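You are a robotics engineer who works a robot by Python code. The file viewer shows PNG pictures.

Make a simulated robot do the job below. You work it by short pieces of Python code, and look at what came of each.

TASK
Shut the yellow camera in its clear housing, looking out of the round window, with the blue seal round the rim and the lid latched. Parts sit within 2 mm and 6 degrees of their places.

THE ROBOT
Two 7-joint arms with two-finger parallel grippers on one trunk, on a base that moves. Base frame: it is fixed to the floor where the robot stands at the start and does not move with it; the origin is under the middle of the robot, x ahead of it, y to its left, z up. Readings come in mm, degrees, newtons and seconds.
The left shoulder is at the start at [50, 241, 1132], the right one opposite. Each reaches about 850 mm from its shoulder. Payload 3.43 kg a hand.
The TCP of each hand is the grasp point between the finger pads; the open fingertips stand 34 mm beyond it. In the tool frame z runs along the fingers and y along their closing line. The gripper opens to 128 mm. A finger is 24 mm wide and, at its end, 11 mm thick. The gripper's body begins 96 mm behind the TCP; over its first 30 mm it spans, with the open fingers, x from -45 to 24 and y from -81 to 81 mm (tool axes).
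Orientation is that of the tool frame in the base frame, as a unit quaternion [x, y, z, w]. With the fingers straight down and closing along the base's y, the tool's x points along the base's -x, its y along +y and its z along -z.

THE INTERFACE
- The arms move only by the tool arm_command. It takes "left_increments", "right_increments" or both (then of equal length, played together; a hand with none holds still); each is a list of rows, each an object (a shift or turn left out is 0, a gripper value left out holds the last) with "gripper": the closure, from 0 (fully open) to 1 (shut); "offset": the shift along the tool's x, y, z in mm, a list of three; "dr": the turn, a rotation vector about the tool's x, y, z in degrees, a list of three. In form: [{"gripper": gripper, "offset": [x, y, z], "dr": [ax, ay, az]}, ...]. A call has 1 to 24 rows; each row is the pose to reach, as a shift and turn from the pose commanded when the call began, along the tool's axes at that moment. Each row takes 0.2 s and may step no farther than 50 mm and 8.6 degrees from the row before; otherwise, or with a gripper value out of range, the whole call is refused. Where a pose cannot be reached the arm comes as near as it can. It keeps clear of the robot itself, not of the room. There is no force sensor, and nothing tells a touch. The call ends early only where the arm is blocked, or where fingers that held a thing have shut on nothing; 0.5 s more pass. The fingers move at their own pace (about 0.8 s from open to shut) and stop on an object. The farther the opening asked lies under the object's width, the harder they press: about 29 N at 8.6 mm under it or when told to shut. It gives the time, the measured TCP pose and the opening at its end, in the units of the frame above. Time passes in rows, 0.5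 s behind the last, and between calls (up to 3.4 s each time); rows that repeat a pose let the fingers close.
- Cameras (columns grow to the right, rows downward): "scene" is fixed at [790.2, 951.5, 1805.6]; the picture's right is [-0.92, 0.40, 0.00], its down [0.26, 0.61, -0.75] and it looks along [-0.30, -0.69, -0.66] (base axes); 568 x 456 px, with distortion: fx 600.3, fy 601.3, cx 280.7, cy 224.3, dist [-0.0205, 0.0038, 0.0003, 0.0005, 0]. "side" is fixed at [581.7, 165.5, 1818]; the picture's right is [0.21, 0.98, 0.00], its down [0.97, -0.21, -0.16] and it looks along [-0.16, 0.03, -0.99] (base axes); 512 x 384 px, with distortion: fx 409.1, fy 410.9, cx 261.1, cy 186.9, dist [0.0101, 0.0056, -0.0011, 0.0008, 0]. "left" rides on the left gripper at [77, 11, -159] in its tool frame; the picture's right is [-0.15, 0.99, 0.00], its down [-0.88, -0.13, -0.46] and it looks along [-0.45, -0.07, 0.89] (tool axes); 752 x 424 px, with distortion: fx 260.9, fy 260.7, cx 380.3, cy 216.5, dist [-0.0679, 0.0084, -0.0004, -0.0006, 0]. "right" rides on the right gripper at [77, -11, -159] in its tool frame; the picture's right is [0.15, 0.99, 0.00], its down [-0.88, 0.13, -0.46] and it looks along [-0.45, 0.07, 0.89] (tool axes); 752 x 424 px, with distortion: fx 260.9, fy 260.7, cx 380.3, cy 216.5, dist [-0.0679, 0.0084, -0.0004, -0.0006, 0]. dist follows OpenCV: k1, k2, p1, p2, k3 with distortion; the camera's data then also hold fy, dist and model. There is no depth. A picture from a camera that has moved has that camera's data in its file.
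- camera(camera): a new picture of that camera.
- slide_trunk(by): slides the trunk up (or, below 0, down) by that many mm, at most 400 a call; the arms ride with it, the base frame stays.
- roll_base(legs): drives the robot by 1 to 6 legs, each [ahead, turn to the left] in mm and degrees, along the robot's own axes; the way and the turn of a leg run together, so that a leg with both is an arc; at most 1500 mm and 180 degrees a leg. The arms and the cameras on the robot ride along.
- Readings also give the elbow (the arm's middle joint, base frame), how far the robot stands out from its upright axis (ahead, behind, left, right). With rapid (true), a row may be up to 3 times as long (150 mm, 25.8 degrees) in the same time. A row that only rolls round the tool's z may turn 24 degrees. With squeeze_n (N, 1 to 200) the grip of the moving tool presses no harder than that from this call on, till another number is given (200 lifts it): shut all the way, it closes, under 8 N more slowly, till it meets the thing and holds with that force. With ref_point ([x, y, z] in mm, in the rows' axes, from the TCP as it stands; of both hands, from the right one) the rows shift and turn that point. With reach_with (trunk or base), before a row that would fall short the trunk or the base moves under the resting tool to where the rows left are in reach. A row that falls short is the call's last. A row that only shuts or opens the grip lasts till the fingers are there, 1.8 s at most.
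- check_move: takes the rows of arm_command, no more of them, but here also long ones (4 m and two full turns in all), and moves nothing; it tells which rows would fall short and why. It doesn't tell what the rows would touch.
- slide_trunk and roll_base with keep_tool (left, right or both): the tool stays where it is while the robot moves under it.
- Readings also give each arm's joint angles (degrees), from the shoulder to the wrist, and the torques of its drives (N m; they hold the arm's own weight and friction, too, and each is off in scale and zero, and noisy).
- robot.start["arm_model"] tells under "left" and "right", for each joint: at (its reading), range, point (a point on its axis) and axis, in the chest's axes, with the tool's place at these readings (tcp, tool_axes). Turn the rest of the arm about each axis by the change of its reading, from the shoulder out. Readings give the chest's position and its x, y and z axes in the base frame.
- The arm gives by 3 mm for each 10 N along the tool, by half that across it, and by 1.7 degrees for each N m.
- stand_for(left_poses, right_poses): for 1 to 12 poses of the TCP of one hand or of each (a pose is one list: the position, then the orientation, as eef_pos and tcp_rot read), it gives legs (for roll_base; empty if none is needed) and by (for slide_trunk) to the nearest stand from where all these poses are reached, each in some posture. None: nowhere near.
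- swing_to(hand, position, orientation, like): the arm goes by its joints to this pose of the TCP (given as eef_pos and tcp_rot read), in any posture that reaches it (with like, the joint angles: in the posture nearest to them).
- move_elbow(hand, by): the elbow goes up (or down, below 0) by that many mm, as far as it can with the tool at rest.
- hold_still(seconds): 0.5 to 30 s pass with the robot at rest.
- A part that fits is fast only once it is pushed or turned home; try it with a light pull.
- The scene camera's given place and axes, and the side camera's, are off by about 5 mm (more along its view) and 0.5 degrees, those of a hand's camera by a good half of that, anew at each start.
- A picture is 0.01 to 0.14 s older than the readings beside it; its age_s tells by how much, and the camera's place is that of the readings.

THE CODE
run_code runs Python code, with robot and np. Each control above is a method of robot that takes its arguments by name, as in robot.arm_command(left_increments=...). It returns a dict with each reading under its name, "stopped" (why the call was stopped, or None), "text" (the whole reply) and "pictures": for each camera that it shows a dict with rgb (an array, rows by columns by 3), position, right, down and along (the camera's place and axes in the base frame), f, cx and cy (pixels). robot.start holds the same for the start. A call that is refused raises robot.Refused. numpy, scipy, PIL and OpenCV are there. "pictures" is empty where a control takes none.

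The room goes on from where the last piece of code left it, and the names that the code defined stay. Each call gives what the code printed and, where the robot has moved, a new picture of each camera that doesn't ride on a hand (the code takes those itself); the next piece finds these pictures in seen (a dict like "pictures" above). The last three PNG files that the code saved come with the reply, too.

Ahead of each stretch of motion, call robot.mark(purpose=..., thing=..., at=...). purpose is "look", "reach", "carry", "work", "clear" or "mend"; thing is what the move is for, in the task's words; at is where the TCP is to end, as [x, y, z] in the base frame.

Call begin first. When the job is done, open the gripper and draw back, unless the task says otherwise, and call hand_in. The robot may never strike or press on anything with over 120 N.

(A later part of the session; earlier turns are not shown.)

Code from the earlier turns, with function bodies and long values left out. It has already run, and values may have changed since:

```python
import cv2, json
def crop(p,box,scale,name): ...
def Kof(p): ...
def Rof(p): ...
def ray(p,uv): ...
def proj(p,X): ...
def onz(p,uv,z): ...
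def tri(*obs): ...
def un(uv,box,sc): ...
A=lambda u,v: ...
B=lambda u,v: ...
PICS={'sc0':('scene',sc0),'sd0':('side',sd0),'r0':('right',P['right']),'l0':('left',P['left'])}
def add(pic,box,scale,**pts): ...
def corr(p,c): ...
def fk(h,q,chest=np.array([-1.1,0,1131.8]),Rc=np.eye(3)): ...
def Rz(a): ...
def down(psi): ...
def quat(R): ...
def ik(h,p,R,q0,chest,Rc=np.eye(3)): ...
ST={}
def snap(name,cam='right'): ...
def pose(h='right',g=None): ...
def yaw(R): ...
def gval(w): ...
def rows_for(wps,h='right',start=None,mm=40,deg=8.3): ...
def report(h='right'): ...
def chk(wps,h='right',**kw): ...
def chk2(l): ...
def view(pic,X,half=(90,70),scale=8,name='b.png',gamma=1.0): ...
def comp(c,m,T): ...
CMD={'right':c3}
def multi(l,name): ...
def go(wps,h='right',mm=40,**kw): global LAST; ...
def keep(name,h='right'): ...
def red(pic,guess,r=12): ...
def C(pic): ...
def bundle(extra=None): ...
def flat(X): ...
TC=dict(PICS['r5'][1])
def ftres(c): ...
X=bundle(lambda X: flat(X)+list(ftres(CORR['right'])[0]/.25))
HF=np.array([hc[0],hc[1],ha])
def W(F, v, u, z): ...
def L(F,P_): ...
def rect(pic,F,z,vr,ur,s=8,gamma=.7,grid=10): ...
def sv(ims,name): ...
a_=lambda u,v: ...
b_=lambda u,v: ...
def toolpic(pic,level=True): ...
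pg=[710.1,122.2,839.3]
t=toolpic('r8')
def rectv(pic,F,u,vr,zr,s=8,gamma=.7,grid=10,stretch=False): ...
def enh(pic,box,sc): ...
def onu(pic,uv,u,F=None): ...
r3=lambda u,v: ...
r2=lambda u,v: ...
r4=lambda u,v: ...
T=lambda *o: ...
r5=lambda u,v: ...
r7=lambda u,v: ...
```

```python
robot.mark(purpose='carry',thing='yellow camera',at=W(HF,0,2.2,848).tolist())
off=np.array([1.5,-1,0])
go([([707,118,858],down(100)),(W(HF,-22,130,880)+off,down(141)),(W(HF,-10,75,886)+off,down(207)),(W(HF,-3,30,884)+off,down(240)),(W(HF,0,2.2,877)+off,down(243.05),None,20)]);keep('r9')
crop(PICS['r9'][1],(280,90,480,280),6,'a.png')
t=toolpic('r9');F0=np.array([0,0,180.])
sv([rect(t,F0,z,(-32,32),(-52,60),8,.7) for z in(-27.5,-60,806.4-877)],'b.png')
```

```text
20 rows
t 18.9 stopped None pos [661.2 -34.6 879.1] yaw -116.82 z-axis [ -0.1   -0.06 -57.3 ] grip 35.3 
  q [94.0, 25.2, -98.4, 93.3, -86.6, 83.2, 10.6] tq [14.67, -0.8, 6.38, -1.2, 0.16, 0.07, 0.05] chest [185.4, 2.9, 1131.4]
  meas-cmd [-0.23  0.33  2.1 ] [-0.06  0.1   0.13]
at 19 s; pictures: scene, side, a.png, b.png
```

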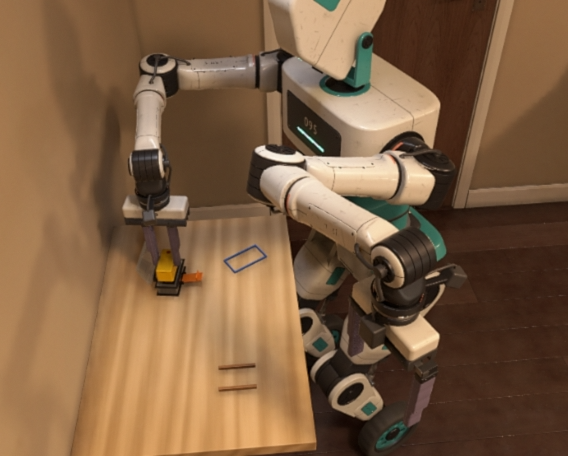

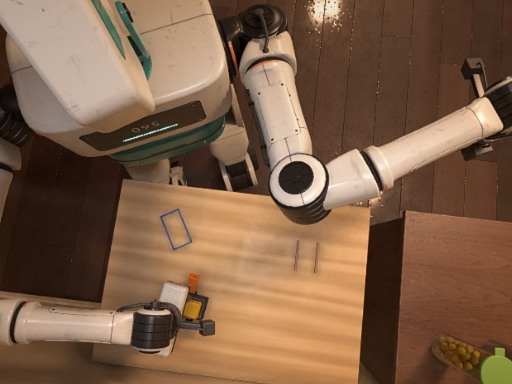

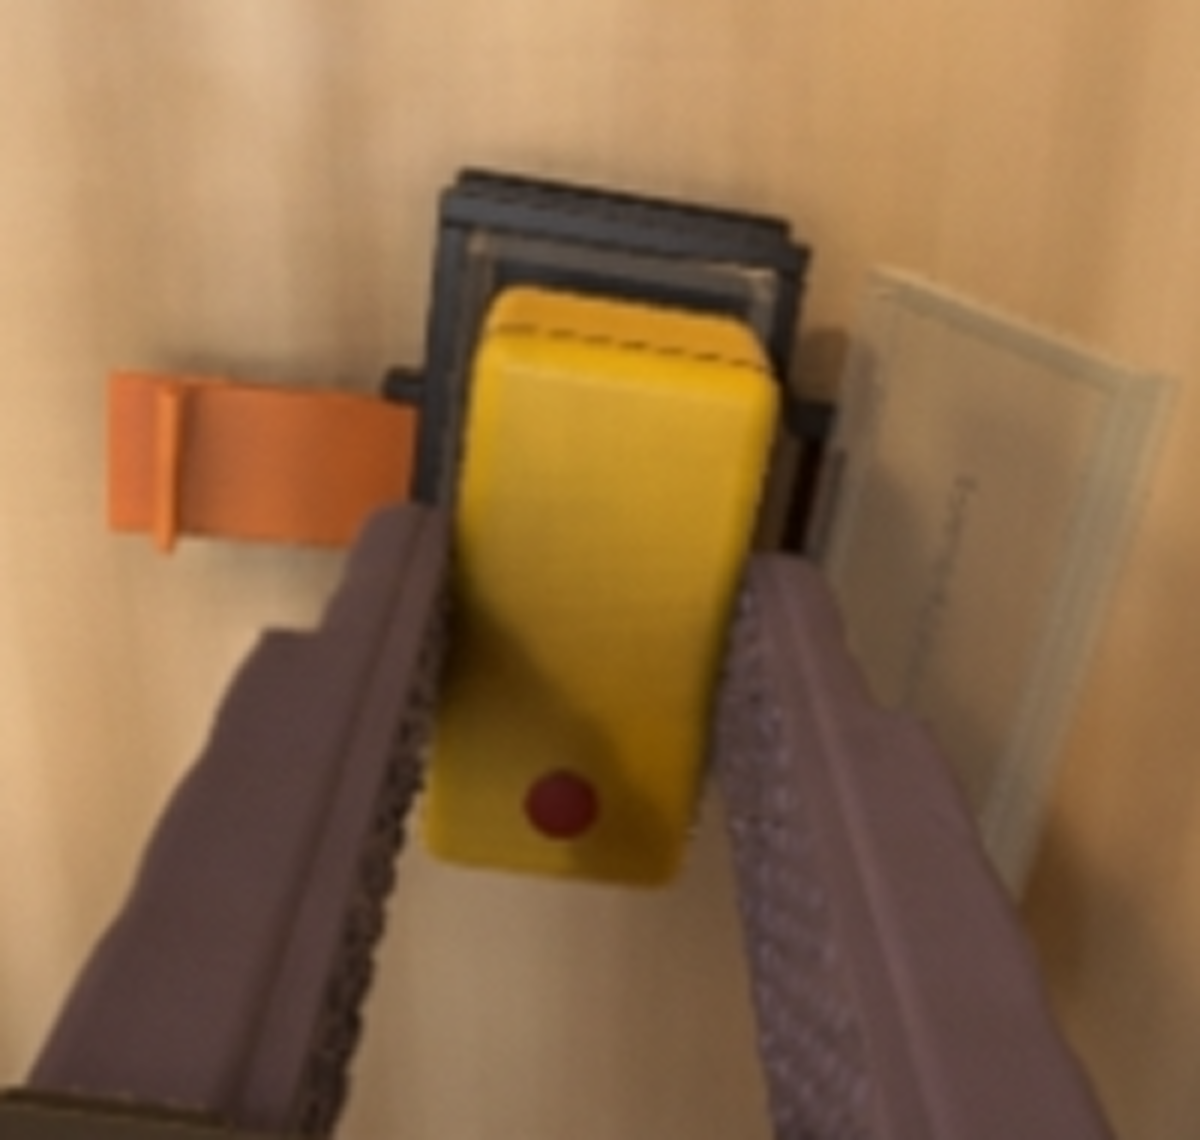

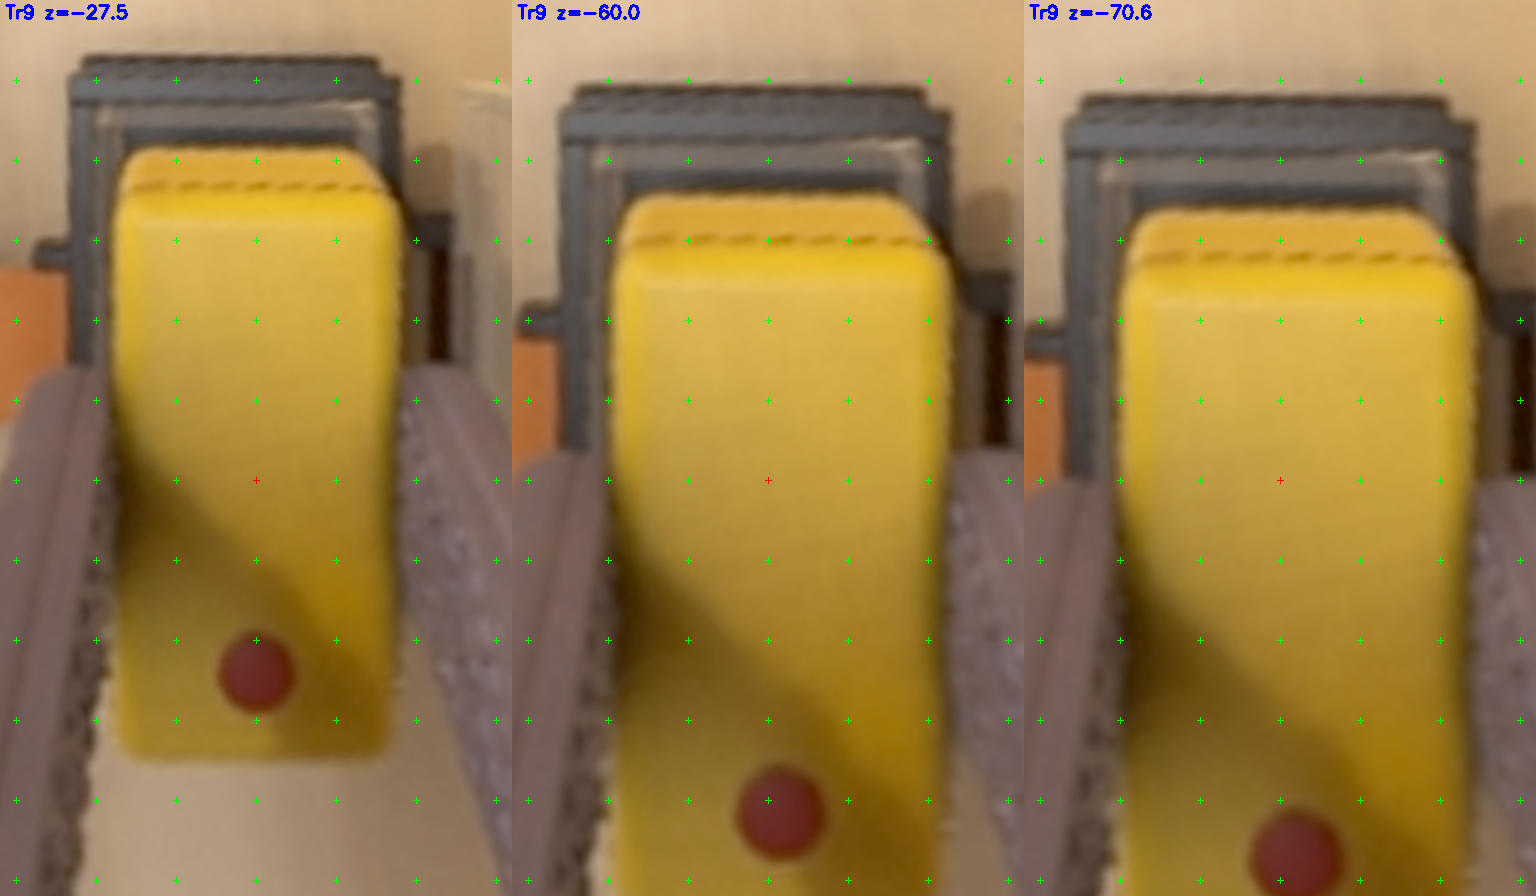

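```python
from scipy.ndimage import map_coordinates, gaussian_filter1d
def prof(pic,F,z,axis,rng,span,ch=None):
    a=np.arange(rng[0],rng[1],.05);b=np.linspace(span[0],span[1],40);aa,bb=np.meshgrid(a,b)
    Pw=W(F,aa,bb,z) if axis=='v' else W(F,bb,aa,z)
    uv=proj(C(pic),Pw.reshape(-1,3));im=PICS[pic][1]['rgb'].astype(float)
    im=im@np.array(ch if ch is not None else [.3,.59,.11])
    return a,map_coordinates(im,[uv[:,1],uv[:,0]],order=3).reshape(aa.shape).mean(0)
def edges(pic,F,z,axis,rng,span,ch=None,thr=4):
    a,p=prof(pic,F,z,axis,rng,span,ch);g=gaussian_filter1d(p,4,order=1)/.05;m=np.abs(g)
    return [(round(float(a[i]),2),int(g[i])) for i in range(5,len(a)-5) if m[i]>thr and m[i]>=m[i-1] and m[i]>m[i+1]]
for pic,F,dz in(('r3',HF,0),('r4',HF,0),('Tr9',F0,-878.3)):
    print(pic,L(F,C(pic)['position']))
    print(' flange L',edges(pic,F,806.4+dz,'v',(-30,-23),(32,42),thr=15),edges(pic,F,806.4+dz,'v',(-30,-23),(24,30),thr=15),'R',edges(pic,F,806.4+dz,'v',(22,30),(36,42),thr=15))
    print(' rim L',edges(pic,F,810.5+dz,'v',(-25,-15),(34,37)),'R',edges(pic,F,810.5+dz,'v',(14,24),(35,37)))
    print(' rim rear',edges(pic,F,810.5+dz,'u',(33,50),(-12,8)),' base rear',edges(pic,F,782+dz,'u',(42,52),(-20,-8),thr=20),edges(pic,F,782+dz,'u',(42,52),(8,20),thr=20))
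    print(' latch',edges(pic,F,799+dz,'v',(-80,-70),(-8,8),ch=[0,1,0]),edges(pic,F,796+dz,'u',(-18,18),(-58,-45),ch=[0,1,0],thr=12))
for pic in('r2','r3','r4'):
    print(pic,'rim front',edges(pic,HF,810.5,'u',(-47,-30),(11,16),thr=3),edges(pic,HF,810.5,'u',(-47,-30),(-16,-11),thr=3),'rear',edges(pic,HF,810.5,'u',(35,50),(-15,0),thr=3))
    print('   sides',edges(pic,HF,810.5,'v',(-28,28),(-38,-35)))
print('cam sides',edges('Tr9',F0,-29,'v',(-22,22),(18,30),ch=[1,1,-2],thr=30),edges('Tr8',F0,-29,'v',(-22,22),(18,30),ch=[0,0,1],thr=10),edges('Tr9',F0,-29,'v',(-22,22),(-30,-22),ch=[0,0,1],thr=10))
print('cam rear',edges('Tr9',F0,-57.5,'u',(30,40),(-10,10),thr=20),'front',edges('Tr9',F0,-27.5,'u',(-40,-30),(-10,10),ch=[0,0,1],thr=10))
```

```text
r3 [ -18.38  101.23 1061.6 ]
 flange L [(-26.15, -54)] [(-26.05, -46)] R [(22.7, -29), (26.0, 35)]
 rim L [(-24.1, 4), (-21.55, 20), (-18.45, -27)] R [(14.6, 7), (18.05, 16), (22.25, -27)]
 rim rear [(39.55, 23), (42.9, -23), (44.6, 8), (49.15, -8)]  base rear [(47.65, 52)] [(47.6, 51)]
 latch [(-73.0, -22)] [(-11.55, -22)]
r4 [  -1.89   89.67 1045.86]
 flange L [(-26.05, -52)] [(-26.1, -48)] R [(26.15, 49)]
 rim L [(-24.75, -14), (-22.0, 30), (-19.35, -20), (-17.95, 10), (-16.65, -27)] R [(18.5, 25), (21.15, -15)]
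 rim rear [(39.7, 32), (43.1, -25), (48.9, -8)]  base rear [(47.7, 43)] [(47.65, 48)]
 latch [(-73.15, -33)] [(-11.7, -24), (12.95, 12)]
Tr9 [ -8.55  74.03 154.07]
 flange L [(-27.3, -62)] [(-27.4, -59)] R [(24.75, 46)]
 rim L [(-23.95, -6), (-22.35, 9), (-21.1, -4), (-19.9, 9), (-18.65, -23), (-16.9, 8), (-15.55, 6)] R [(14.35, 4), (17.25, 20), (20.6, -27), (23.65, 22)]
 rim rear [(34.1, -71), (37.5, 27), (40.7, -23), (42.1, 17), (44.65, -9), (47.15, -21), (48.6, 83)]  base rear [(45.4, 78)] [(45.2, 63)]
 latch [(-76.5, -4), (-74.55, -23)] [(-14.0, -15), (10.4, -13)]
r2 rim front [(-46.2, -21), (-42.75, 27), (-39.3, -30), (-33.2, 16)] [(-46.0, -26), (-42.7, 21), (-39.5, -23), (-34.05, -8), (-32.4, 3)] rear [(40.05, 18), (43.25, -13), (46.65, 58)]
   sides [(-27.5, -11), (-22.05, 13), (-18.5, -17), (6.2, -4), (9.2, 9), (18.15, 16), (21.75, -20), (24.1, 16)]
r3 rim front [(-44.8, -27), (-43.0, 21), (-39.5, -26), (-33.45, -6)] [(-46.75, 4), (-44.9, -58), (-42.3, 19), (-39.95, -23), (-33.3, -13)] rear [(39.55, 22), (42.85, -22), (44.55, 6), (49.0, -9)]
   sides [(-25.95, -57), (-21.9, 40), (-18.65, -40), (-10.1, 12), (-7.05, 11), (4.9, -7), (7.7, 5), (9.8, -17), (18.15, 46), (21.55, -29), (25.3, 20)]
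r4 rim front [(-45.0, -27), (-43.1, 23), (-40.0, -21), (-33.4, -17)] [(-44.75, -46), (-43.0, 30), (-39.6, -24), (-33.5, -8)] rear [(39.7, 36), (43.2, -25), (47.55, 5), (48.9, -8)]
   sides [(-25.7, -56), (-21.95, 48), (-18.65, -49), (-10.1, 25), (-8.45, -10), (5.75, -5), (8.0, 8), (9.6, -17), (18.35, 43), (21.35, -39), (25.45, 52)]
cam sides [(-17.75, 116), (17.8, -85)] [(-17.95, 22), (-16.55, -14), (-14.3, 15), (18.6, 32)] [(-19.65, 20), (-17.15, -24), (-4.45, -10), (17.95, 17)]
cam rear [(31.2, 23), (35.95, -74), (39.2, 28)] front [(-35.25, -32)]
at 19 s; pictures: none, as the robot has not moved
```

```python
def dW(v,u,z): return W(HF,v,u,z)-W(HF,0,0,0)
go([(CMD['right'][0]+dW(-1.4,.6,-6),down(242.85))]);keep('r10')
def hmeas(pic,z):
    t=toolpic(pic);dz=-z
    print(' flange L',edges(t,F0,806.4+dz,'v',(-30,-23),(36,42),thr=25),'R',edges(t,F0,806.4+dz,'v',(22,30),(38,42),thr=25),'(ref -26.08, 26.07)')
    print(' rim rear',edges(t,F0,810.5+dz,'u',(33,43),(-12,8),thr=10),'(39.63,43.0) base rear',edges(t,F0,782+dz,'u',(42,52),(-20,-8),thr=30),edges(t,F0,782+dz,'u',(42,52),(8,20),thr=30),'(47.65)')
    print(' latch',edges(t,F0,799+dz,'v',(-80,-70),(-8,8),ch=[0,1,0],thr=10),'(-73.1)',edges(t,F0,796+dz,'u',(-18,18),(-58,-45),ch=[0,1,0],thr=10),'(-11.6,12.95)')
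    print(' cam',edges(t,F0,-29,'v',(-22,22),(18,30),ch=[1,1,-2],thr=30),edges(t,F0,-57.5,'u',(33,38),(-10,10),thr=30),edges(t,F0,-27.5,'u',(-40,-30),(-10,10),ch=[0,0,1],thr=10))
    crop(PICS[pic][1],(280,90,480,280),6,'a.png')
hmeas('r10',872.3)
```

```text
1 rows
t 19.4 stopped None pos [660.8 -32.6 870.8] yaw -116.91 z-axis [ -0.16   0.04 -57.3 ] grip 35.3 
  q [93.4, 24.7, -98.7, 93.1, -87.2, 82.7, 11.0] tq [14.92, -0.69, 6.53, -0.7, 0.05, -0.07, 0.06] chest [185.4, 2.8, 1131.4]
  meas-cmd [ 0.35  1.16 -0.2 ] [0.04 0.16 0.24]
 flange L [(-25.5, -53)] R [(26.65, 48)] (ref -26.08, 26.07)
 rim rear [(35.05, -56), (38.9, -26), (40.25, 20)] (39.63,43.0) base rear [(43.7, 78)] [(43.6, 56)] (47.65)
 latch [(-72.95, -22)] (-73.1) [(-15.8, -21)] (-11.6,12.95)
 cam [(-17.85, 110), (17.9, -94)] [(35.85, -58)] [(-35.15, -29)]
at 19 s; pictures: scene, side, a.png
```

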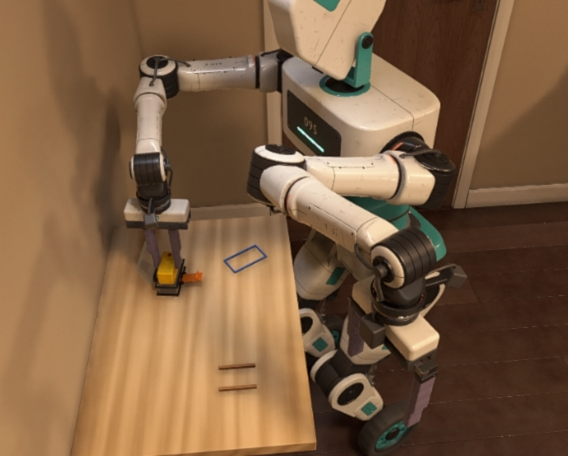

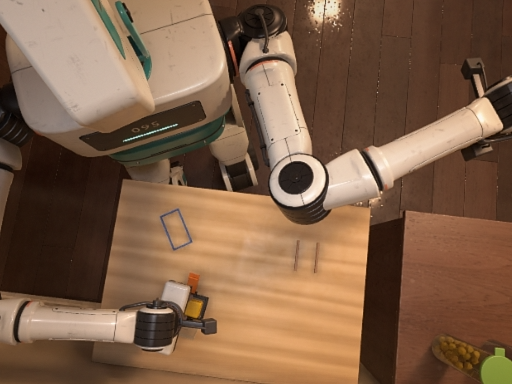

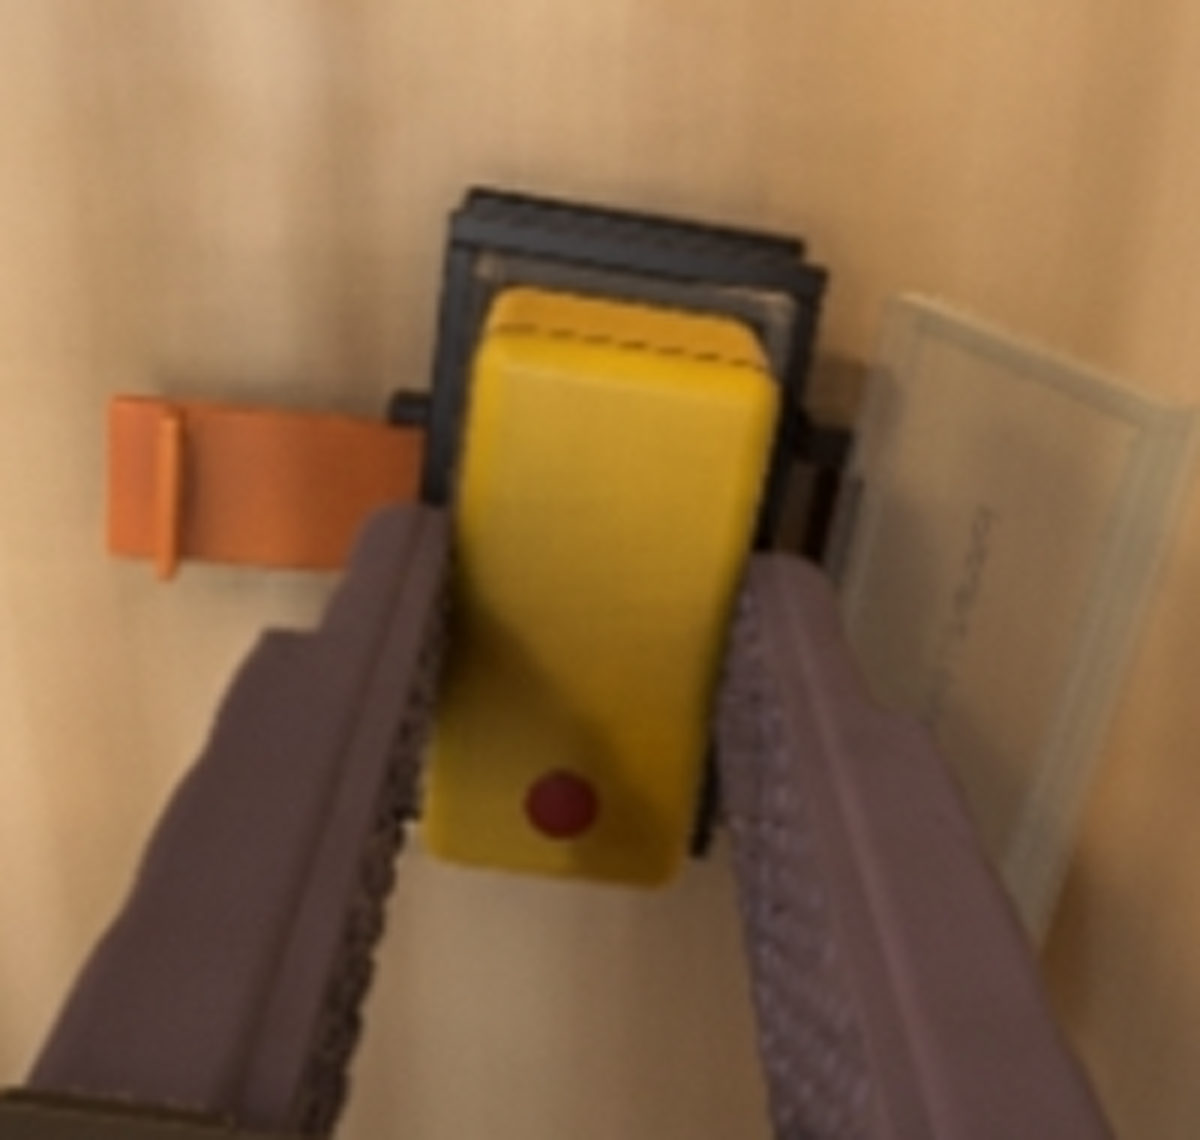

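```python
keep('r11');print(PICS['r10'][1]['position'],PICS['r11'][1]['position'],PICS['r11'][1]['age_s']);hmeas('r11',871.2)
print(edges('Tr11',F0,806.4-871.2,'v',(22,30),(-46,-38),thr=10),edges('Tr11',F0,806.4-871.2,'u',(-55,-45),(24.5,25.5),thr=10),edges('Tr11',F0,806.4-871.2,'v',(-30,-22),(22,28),thr=20))
```

```text
[ 685.3   41.3 1029.7] [ 685.3   41.3 1029.7] 0.038
 flange L [(-25.4, -55)] R [(26.5, 50)] (ref -26.08, 26.07)
 rim rear [(35.25, -59), (39.05, -27), (40.4, 20)] (39.63,43.0) base rear [(43.8, 80)] [(43.75, 58)] (47.65)
 latch [(-72.65, -22)] (-73.1) [(-15.4, -21)] (-11.6,12.95)
 cam [(-17.8, 114), (17.95, -97)] [(35.85, -60)] [(-35.2, -31)]
[(23.2, -25), (26.1, 19)] [(-50.5, -27)] [(-25.5, -46)]
at 19 s; pictures: a.png
```

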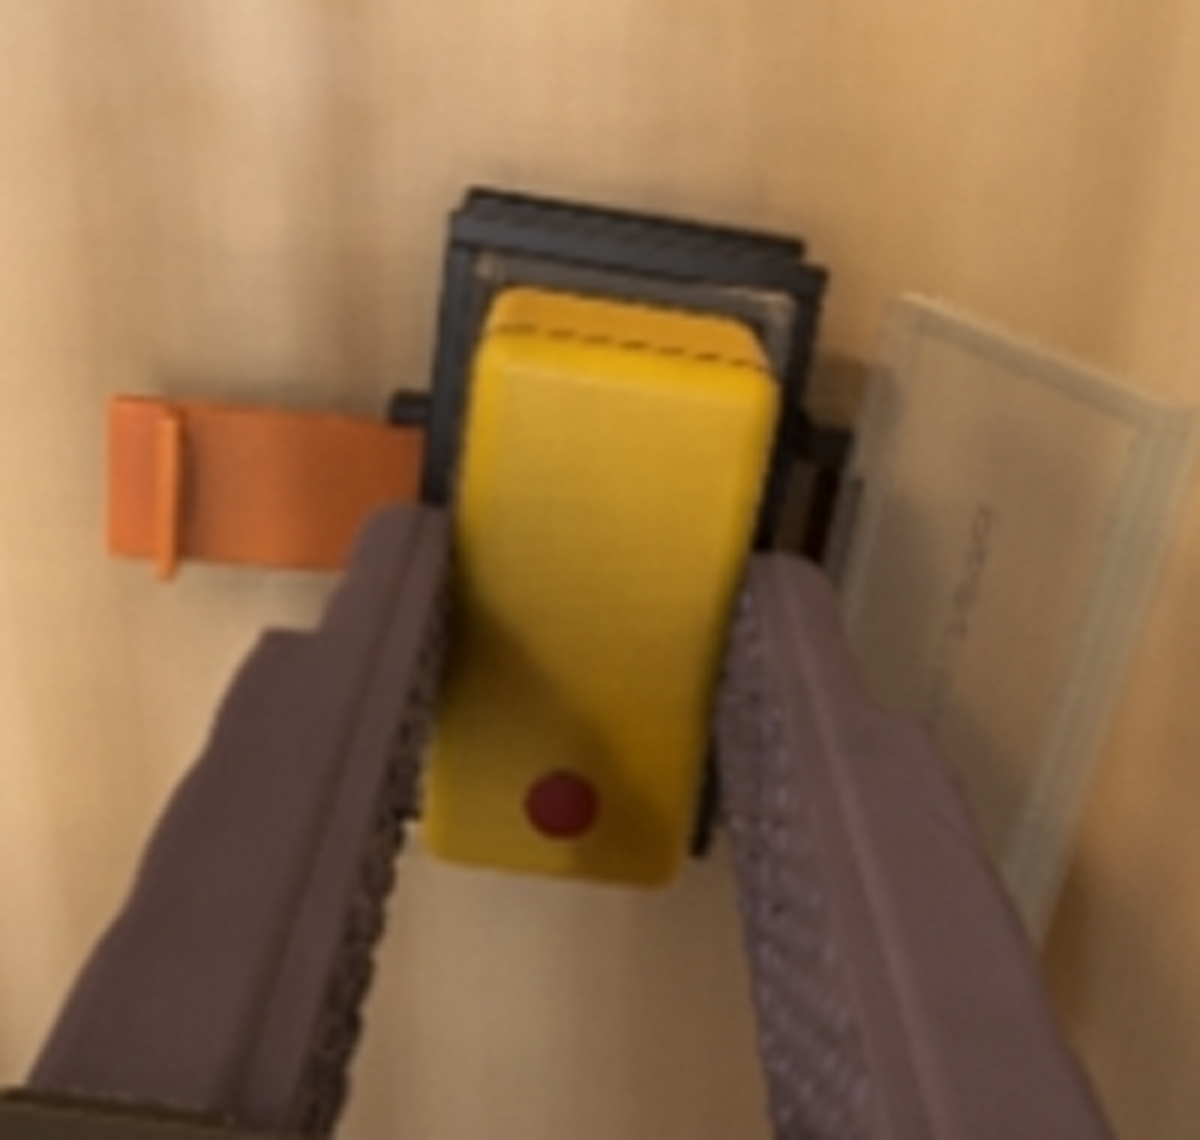

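```python
p=CMD['right'][0]+dW(.35,-.95,0)
go([(p,down(242.8)),(p+[0,0,-6],down(242.8),None,3)]);keep('r12');hmeas('r12',865.2)
```

```text
3 rows
t 20.3 stopped None pos [660.4 -33.3 865.8] yaw -116.91 z-axis [ -0.16   0.04 -57.3 ] grip 35.3 
  q [92.8, 24.9, -99.0, 93.3, -87.8, 82.1, 11.0] tq [14.94, -0.82, 6.32, -0.96, 0.0, -0.02, 0.03] chest [185.4, 2.8, 1131.4]
  meas-cmd [0.07 1.46 0.8 ] [0.04 0.16 0.29]
 flange L [(-25.35, -57)] R [(26.55, 54)] (ref -26.08, 26.07)
 rim rear [(36.3, -42), (39.85, -28), (41.15, 21)] (39.63,43.0) base rear [(44.6, 82)] [(44.45, 58)] (47.65)
 latch [(-72.7, -23)] (-73.1) [(-14.35, -24)] (-11.6,12.95)
 cam [(-17.8, 109), (17.9, -95)] [(35.8, -41)] [(-35.2, -29)]
at 20 s; pictures: scene, side, a.png
```

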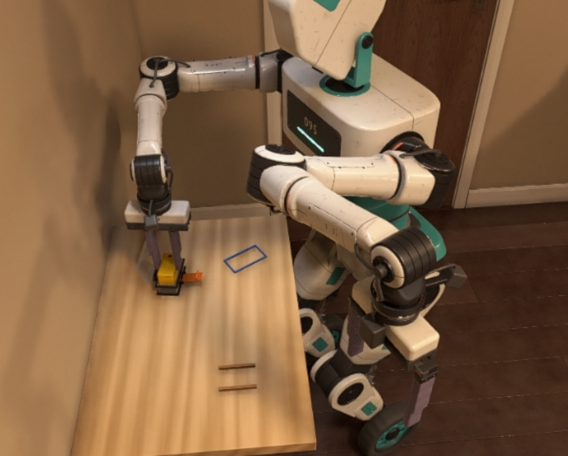

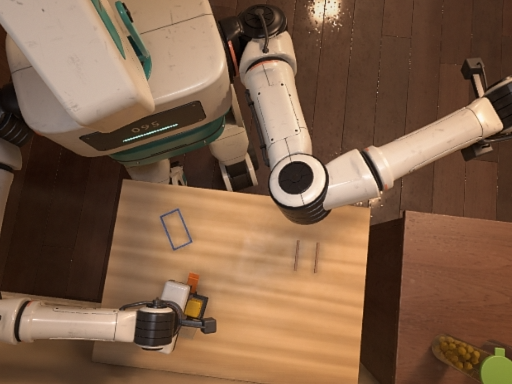

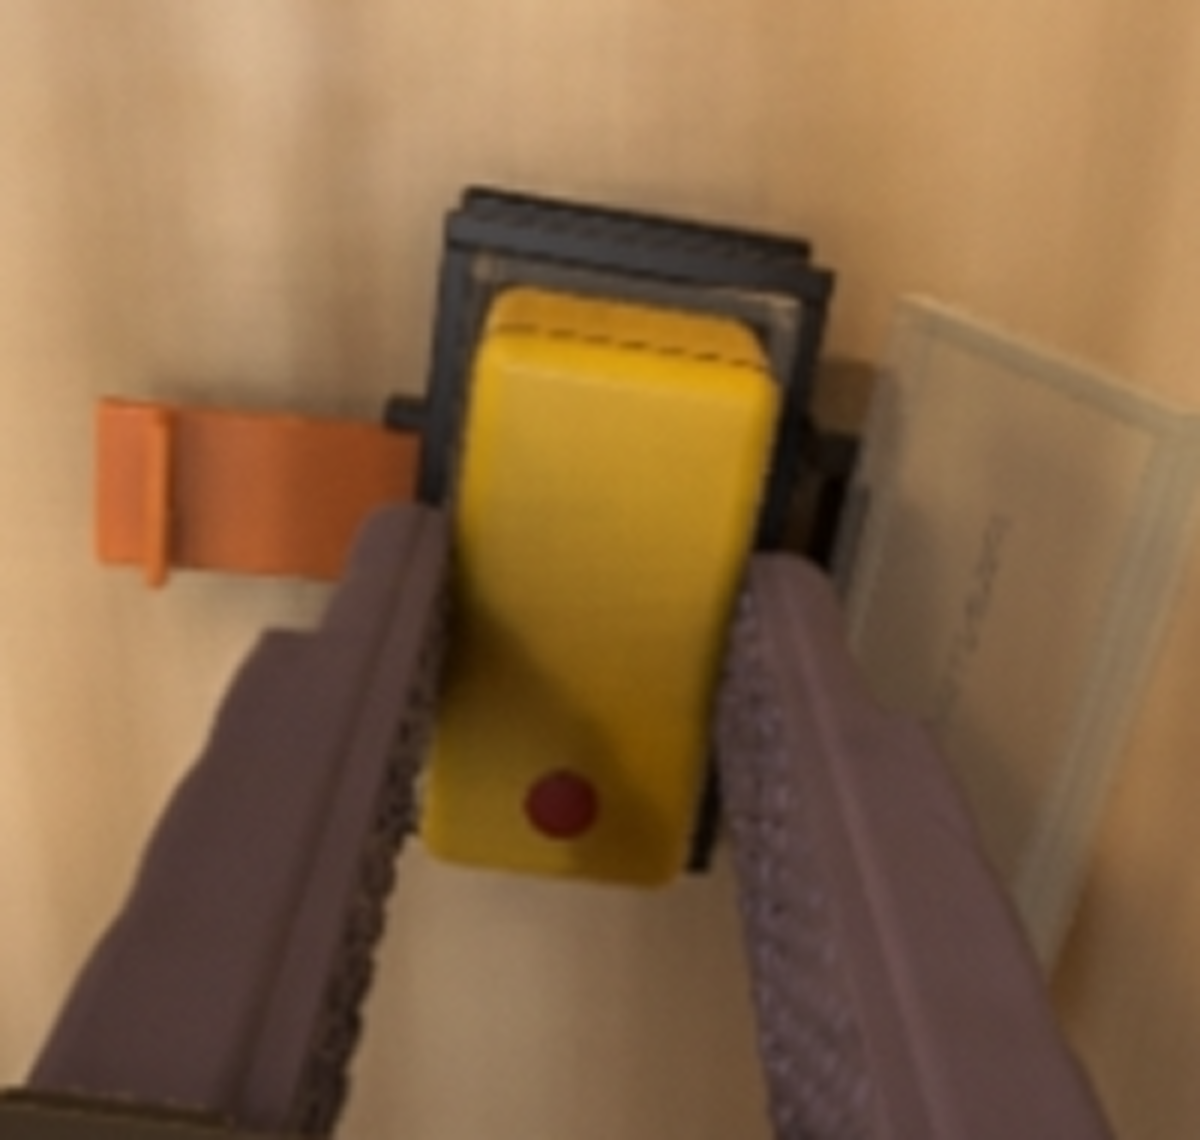

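```python
p=CMD['right'][0]+dW(.1,0,-17)
go([(p,down(242.8),None,6)]);keep('r13');hmeas('r13',848.2)
robot.mark(purpose='clear',thing='yellow camera',at=p.tolist())
go([(p,down(242.8),39.5)]);keep('r14');hmeas('r14',848.2)
multi([('r13',(280,90,480,280),4),('r14',(280,90,480,280),4)],'a.png')
```

```text
3 rows
t 21.3 stopped None pos [659.6 -34.2 848.7] yaw -116.91 z-axis [ -0.16   0.04 -57.3 ] grip 35.3 
  q [91.2, 24.8, -100.0, 92.9, -89.3, 80.6, 11.1] tq [14.98, -0.62, 6.29, -0.34, 0.0, -0.06, 0.01] chest [185.4, 2.8, 1131.4]
  meas-cmd [-0.82  0.61  0.7 ] [0.04 0.16 0.29]
 flange L [(-25.45, -71)] R [(26.55, 63)] (ref -26.08, 26.07)
 rim rear [(34.0, -45), (39.75, -44), (41.15, 21)] (39.63,43.0) base rear [(44.65, 79)] [(44.6, 63)] (47.65)
 latch [(-72.65, -19)] (-73.1) [(-14.6, -25)] (-11.6,12.95)
 cam [(-17.75, 114), (17.7, -91)] [(36.2, -40)] [(-39.1, 24), (-36.9, -22)]
1 rows
t 22.8 stopped None pos [659.3 -33.9 849. ] yaw -116.91 z-axis [ -0.16   0.04 -57.3 ] grip 39.4 
  q [91.2, 24.7, -99.9, 93.0, -89.3, 80.6, 11.2] tq [14.53, -0.34, 5.89, -0.67, 0.18, -0.07, 0.03] chest [185.4, 2.8, 1131.4]
  meas-cmd [-1.12  0.91  1.  ] [0.04 0.16 0.29]
 flange L [(-24.0, -59)] R [(27.95, 63)] (ref -26.08, 26.07)
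 rim rear [(35.05, -47), (36.45, 10), (40.15, -40), (41.4, 14)] (39.63,43.0) base rear [(44.6, 76)] [(44.9, 59)] (47.65)
 latch [(-70.75, -21)] (-73.1) [(-15.2, -21)] (-11.6,12.95)
 cam [(-16.3, 112), (18.4, -83)] [(36.7, -37)] [(-38.75, 23), (-36.35, -18)]
at 23 s; pictures: scene, side, a.png
```

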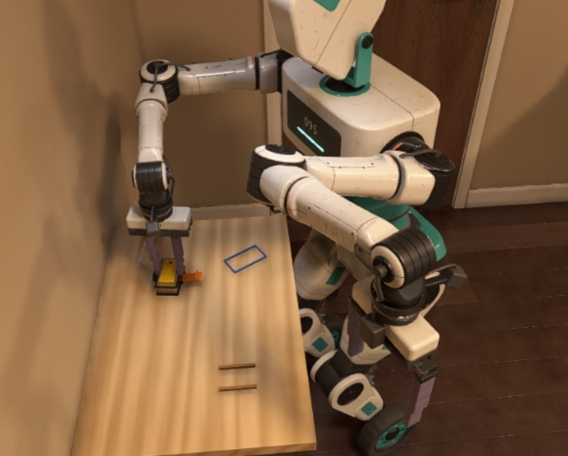

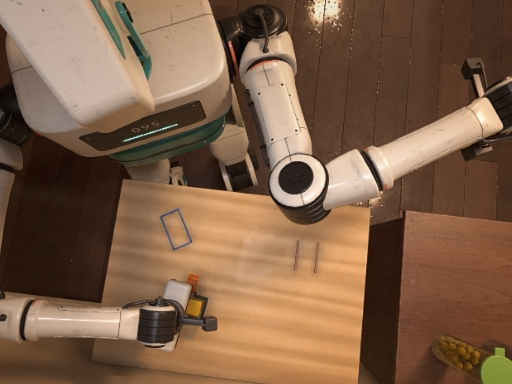

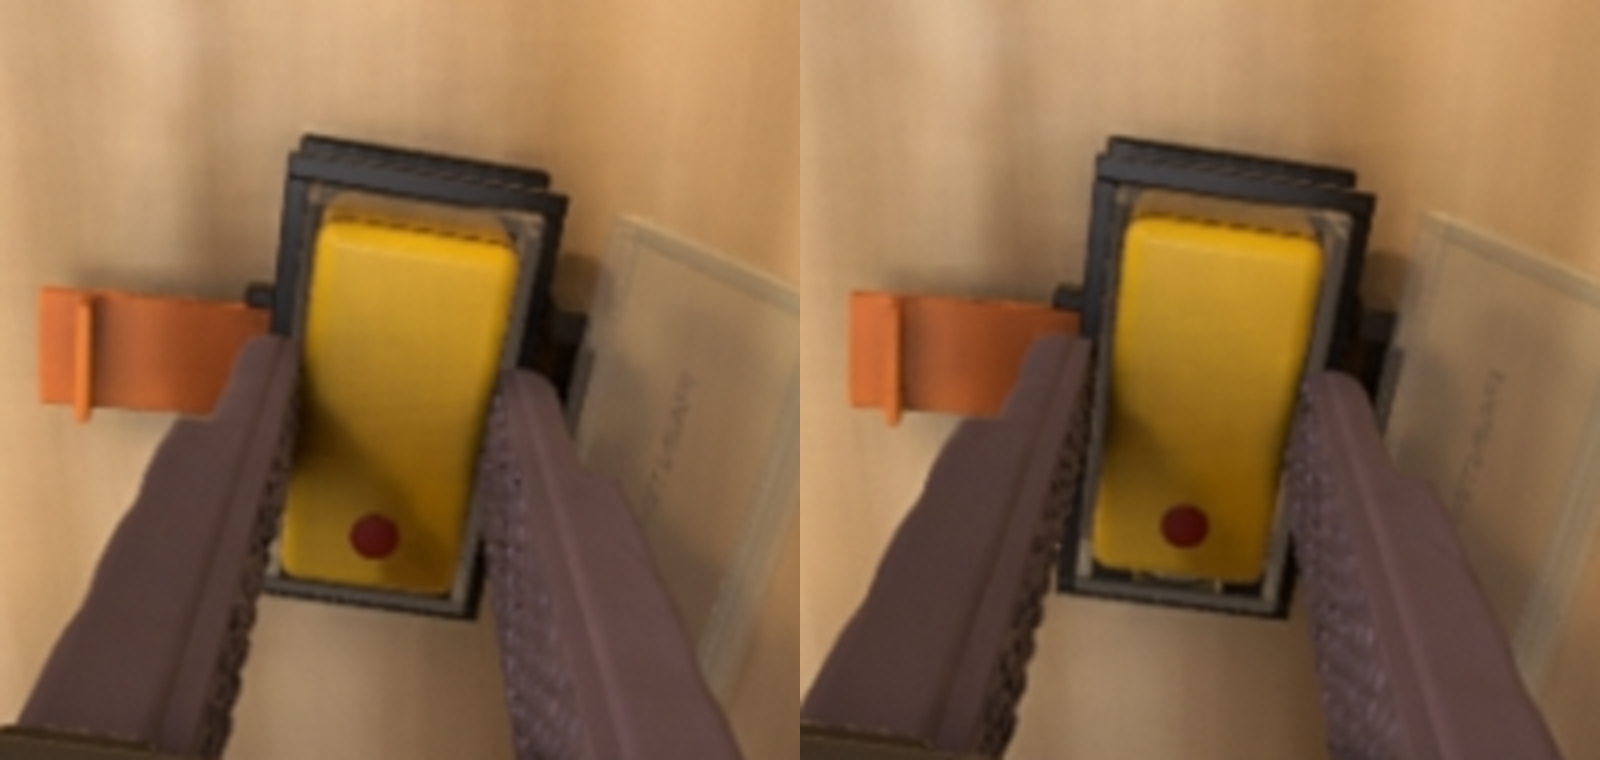

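```python
SC=np.mean([X['S%d'%i] for i in(1,2,3,4)],0);d=X['S3']+X['S4']-X['S1']-X['S2'];sa=np.degrees(np.arctan2(d[1],d[0]));print(SC,sa)
p=CMD['right'][0]
chk([(p+dW(-50,0,28),down(-108)),([SC[0],SC[1],832],down(sa-90),106),([SC[0],SC[1],814],down(sa-90),106)],mm=100,deg=30)
```

```text
[476.4  -31.47 783.92] 12.039669299142213
every row is in reach
at 23 s; pictures: scene, side
```

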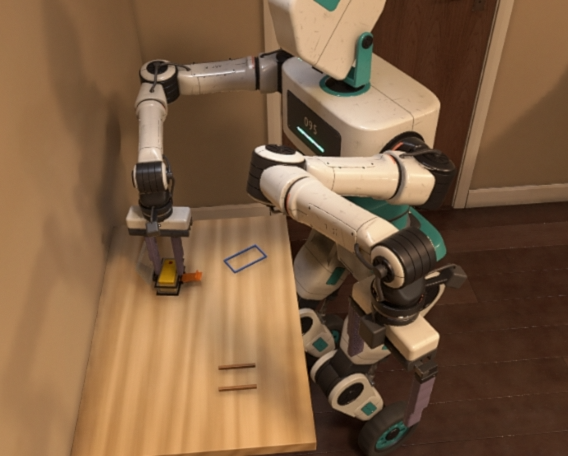

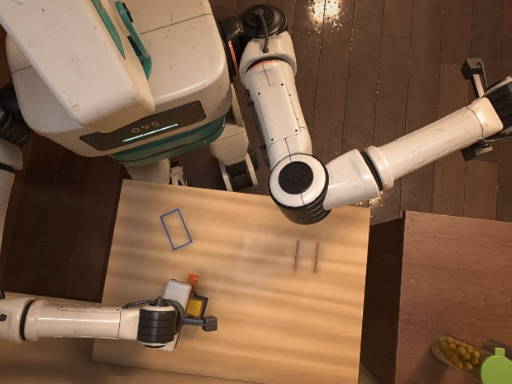

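```python
p=CMD['right'][0];p1=p+dW(-14,0,20)
robot.mark(purpose='clear',thing='yellow camera',at=p1.tolist())
go([(p+dW(-.5,0,5),down(242.8)),(p+dW(-4,0,12),down(242.8)),(p1,down(243))])
robot.mark(purpose='reach',thing='blue seal',at=[SC[0],SC[1],814.5])
go([(p+dW(-48,-12,23),down(-110),70),([550,-31,860],down(-94),108),([500,-31.5,846],down(-82),108),([SC[0],SC[1]-.5,828],down(sa-90),108,20)]);keep('r15')
crop(PICS['r15'][1],(0,0,752,424),2,'a.png')
t=toolpic('r15');sv([rect(t,F0,784-828.6,(-70,70),(-40,40),10,1)],'b.png')
```

```text
3 rows
t 23.9 stopped None pos [647.2 -28.7 868.6] yaw -116.91 z-axis [ -0.1   -0.06 -57.3 ] grip 39.2 
  q [95.1, 24.6, -100.2, 96.1, -86.2, 81.5, 13.8] tq [13.99, -0.87, 5.83, -1.09, 0.08, -0.06, -0.04] chest [185.6, 1.5, 1127.4]
  meas-cmd [-0.74 -0.24  0.6 ] [-0.06  0.1   0.09]
7 rows
t 25.6 stopped None pos [475.6 -30.2 827.2] yaw -77.82 z-axis [ -0.07  -0.09 -57.3 ] grip 107.9 
  q [92.4, 24.4, -105.1, 128.7, -97.1, 77.6, 8.6] tq [10.86, -0.01, 5.03, -0.04, 0.15, -0.07, -0.07] chest [184.6, 0.9, 1123.1]
  meas-cmd [-0.8   1.77 -0.8 ] [-0.09  0.07  0.14]
at 26 s; pictures: scene, side, a.png, b.png
```

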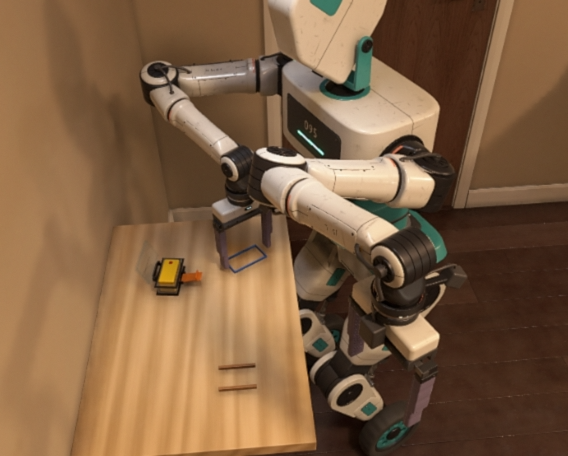

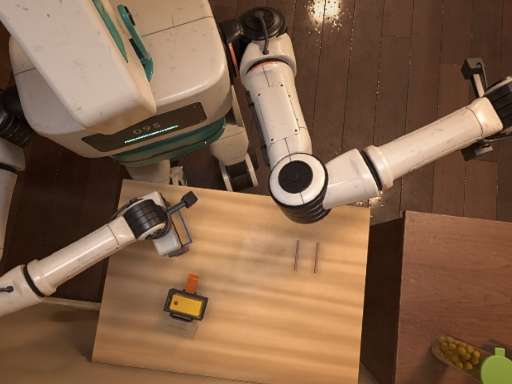

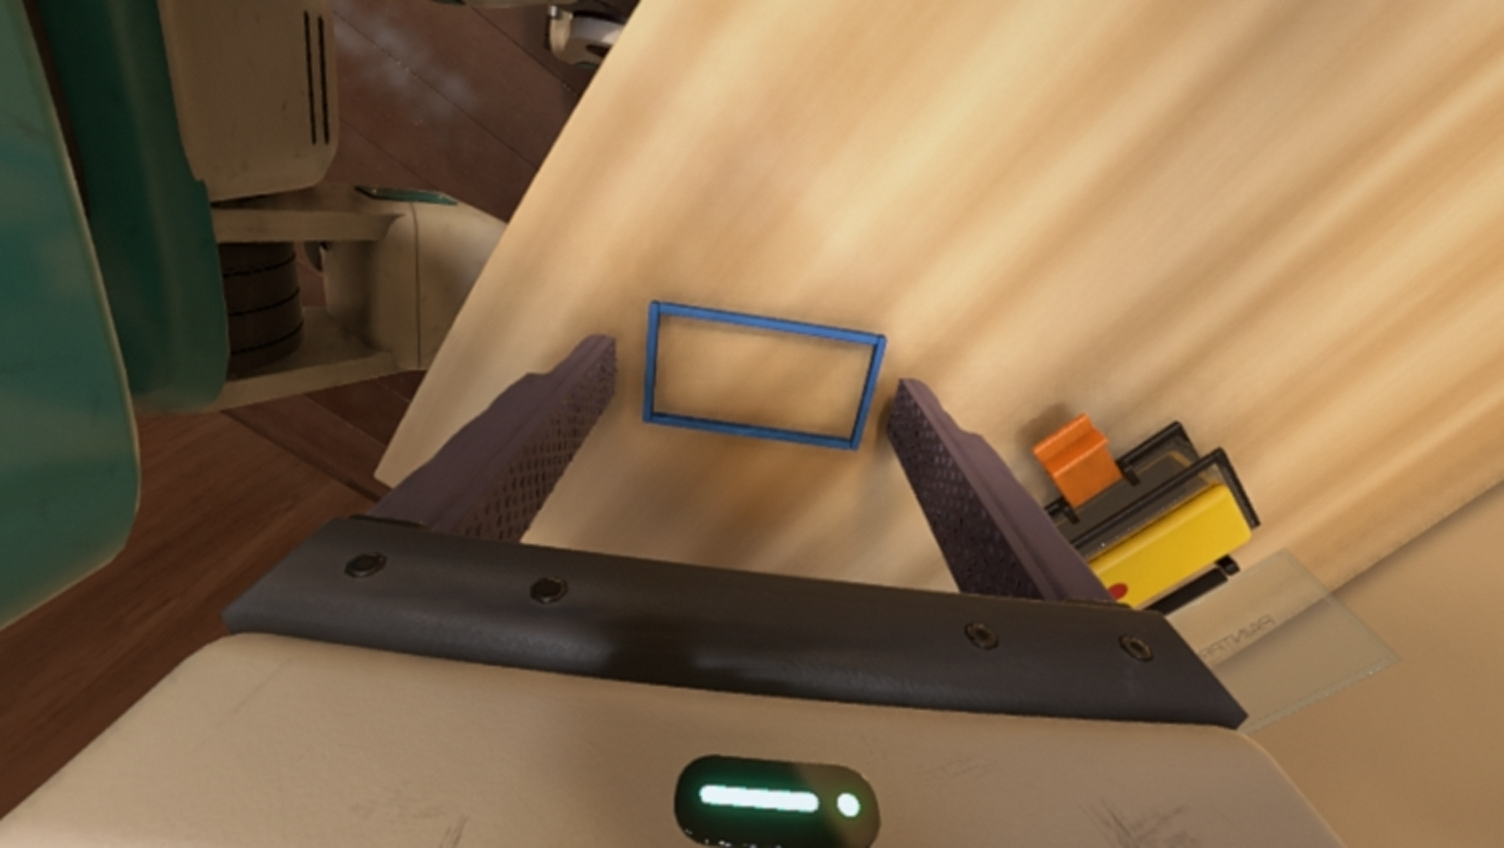

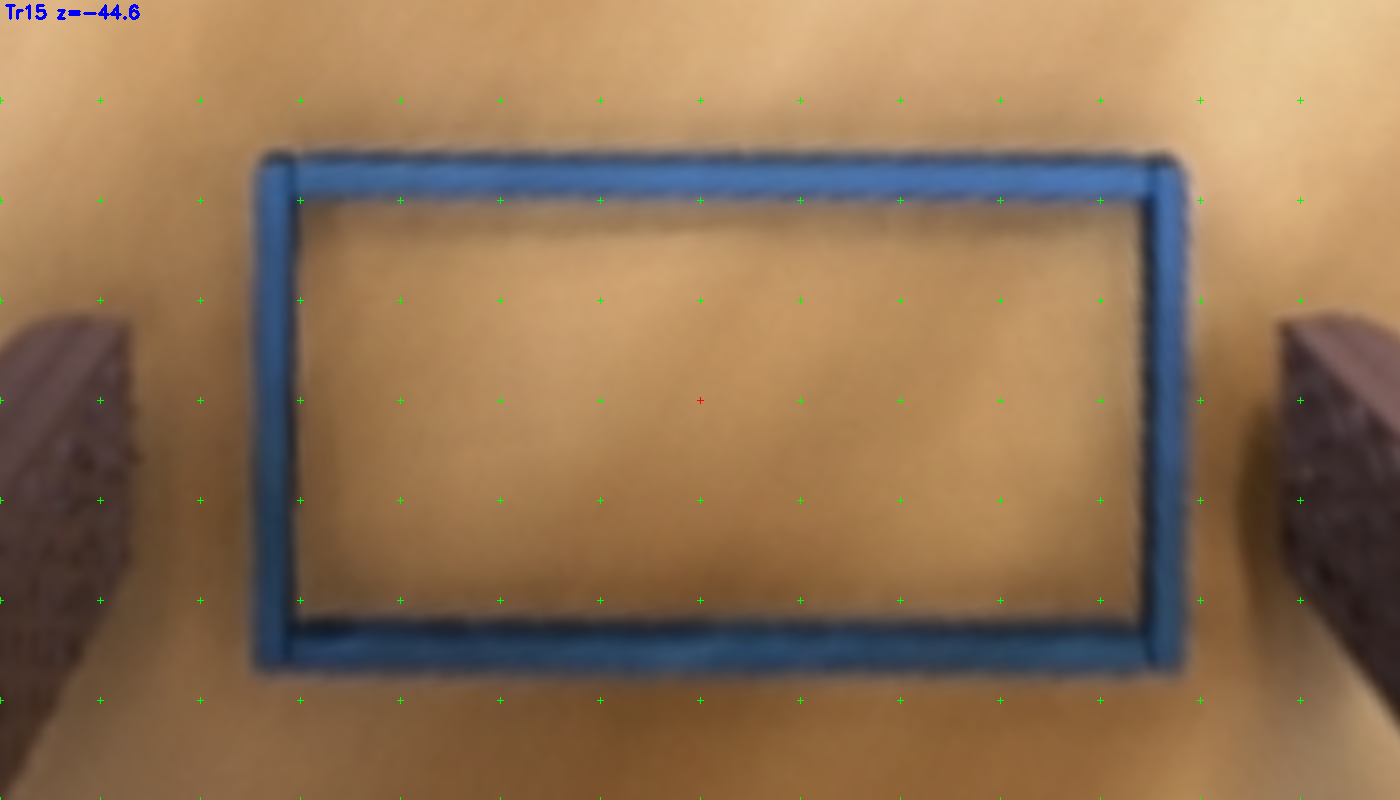

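```python
SF=np.array([SC[0],SC[1],sa+90])
bl=[-1,0,1]
for pic,F,z in(('r2',SF,784),('r5',SF,784),('r7',SF,784),('r1',SF,784),('Tr15',F0,-44.0)):
    print(pic,L(F,C(pic)['position']))
    for ch,thr in((bl,18),([0,0,1],14)):
        print('  v',edges(pic,F,z,'v',(-52,-36),(-15,15),ch,thr),edges(pic,F,z,'v',(36,54),(-15,15),ch,thr))
        print('  u',edges(pic,F,z,'u',(-32,-16),(-35,35),ch,thr),edges(pic,F,z,'u',(16,32),(-35,35),ch,thr))
print(edges('Tr15',F0,-44,'u',(-32,32),(-38,-25),bl,18),edges('Tr15',F0,-44,'u',(-32,32),(25,38),bl,18))
print(ST['r15']['right_eef_pos'],PICS['r15'][1]['position']-pose()[1]@TC['position'])
PICS['sc15']=('scene',seen['scene']);PICS['sd15']=('side',seen['side'])
multi([('r15',(505,195,705,375),7)],'a.png')
b13=red('r13',(373,224),9);b14=red('r14',(376,221),9);print(onz(C('Tr13'),b13,815-839.8),onz(C('Tr14'),b14,818-848.4))
g1=red('sc15',proj(C('sc15'),W(HF,1,-21,818))[0],3);g2=red('sd15',proj(C('sd15'),W(HF,1,-21,818))[0],3)
print(T(('sc15',g1),('sd15',g2),('r14',b14),('r15',(558.3,295.5))))
```

```text
r2 [  97.11   24.34 1069.47]
  v [(-46.8, 66), (-42.35, -43)] [(42.8, 62), (46.5, -61)]
  u [(-25.65, 54), (-21.8, -57)] [(21.9, 58), (25.4, -68)]
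  v [(-48.0, 20), (-45.65, 19), (-43.4, -70), (-41.15, 35)] [(41.45, 16), (43.85, 18), (45.7, -59), (47.2, 19)]
  u [(-24.75, 25), (-22.65, -35)] [(22.6, 42), (24.65, -18), (26.3, -22)]
r5 [ 159.13   33.12 1012.27]
  v [(-46.35, 67), (-42.75, -27), (-38.95, -32)] [(43.5, 75), (47.65, -46)]
  u [(-25.55, 84), (-21.55, -75)] [(22.0, 74), (25.55, -84)]
  v [(-47.5, 23), (-45.15, 15), (-43.0, -59), (-40.65, -15), (-38.75, 47)] [(42.35, 22), (44.55, 20), (46.8, -76), (49.1, 57)]
  u [(-30.3, 27), (-28.5, -14), (-26.45, 25), (-25.0, 49), (-22.25, -81), (-21.05, 23)] [(18.35, -16), (21.05, 21), (22.65, 55), (25.05, -32), (26.5, -24)]
r7 [ 253.64   27.97 1011.69]
  v [(-49.55, 54), (-45.65, -21), (-39.8, -25)] [(41.0, 62), (44.55, -29), (48.55, -29)]
  u [(-27.4, 79), (-23.5, -70)] [(20.35, 67), (23.8, -75)]
  v [(-51.3, 19), (-50.7, 22), (-45.95, -46), (-39.6, 38)] [(39.75, 21), (44.3, -59), (48.7, 50)]
  u [(-28.1, 20), (-26.8, 40), (-24.1, -69)] [(16.85, -15), (20.95, 43), (23.7, -27)]
r1 [ -68.99  -90.07 1248.21]
  v [(-47.2, 35), (-42.6, -35)] [(41.8, 28), (46.95, -29)]
  u [(-26.45, 29), (-21.6, -29)] [(21.0, 29), (26.05, -29)]
  v [] [(41.4, -16), (43.75, 16)]
  u [(-24.1, 18)] [(23.05, 27)]
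Tr15 [ -8.47  73.96 154.11]
  v [(-44.45, 49), (-40.7, -51)] [(44.6, 50), (48.45, -57)]
  u [(-27.1, 41), (-21.7, -36)] [(20.45, 62), (24.6, -62)]
  v [(-43.7, 18), (-41.45, -37)] [(43.85, -31), (45.45, 54), (47.5, -18), (49.6, -18)]
  u [(-23.4, -24)] [(19.55, 18), (21.1, 33), (23.7, -49)]
[(-27.0, 37), (-21.6, -32), (20.5, 56), (24.7, -60)] [(-27.2, 44), (-21.8, -36), (20.3, 65), (24.45, -64)]
[475.6, -30.2, 827.2] [473.22 -31.61 827.57]
[ 22.67   0.14 -24.8 ] [ 23.09   2.1  -30.4 ]
(array([  2.01, -21.44, 817.59]), [0.08, 0.32, 0.48, 0.19])
at 26 s; pictures: a.png
```

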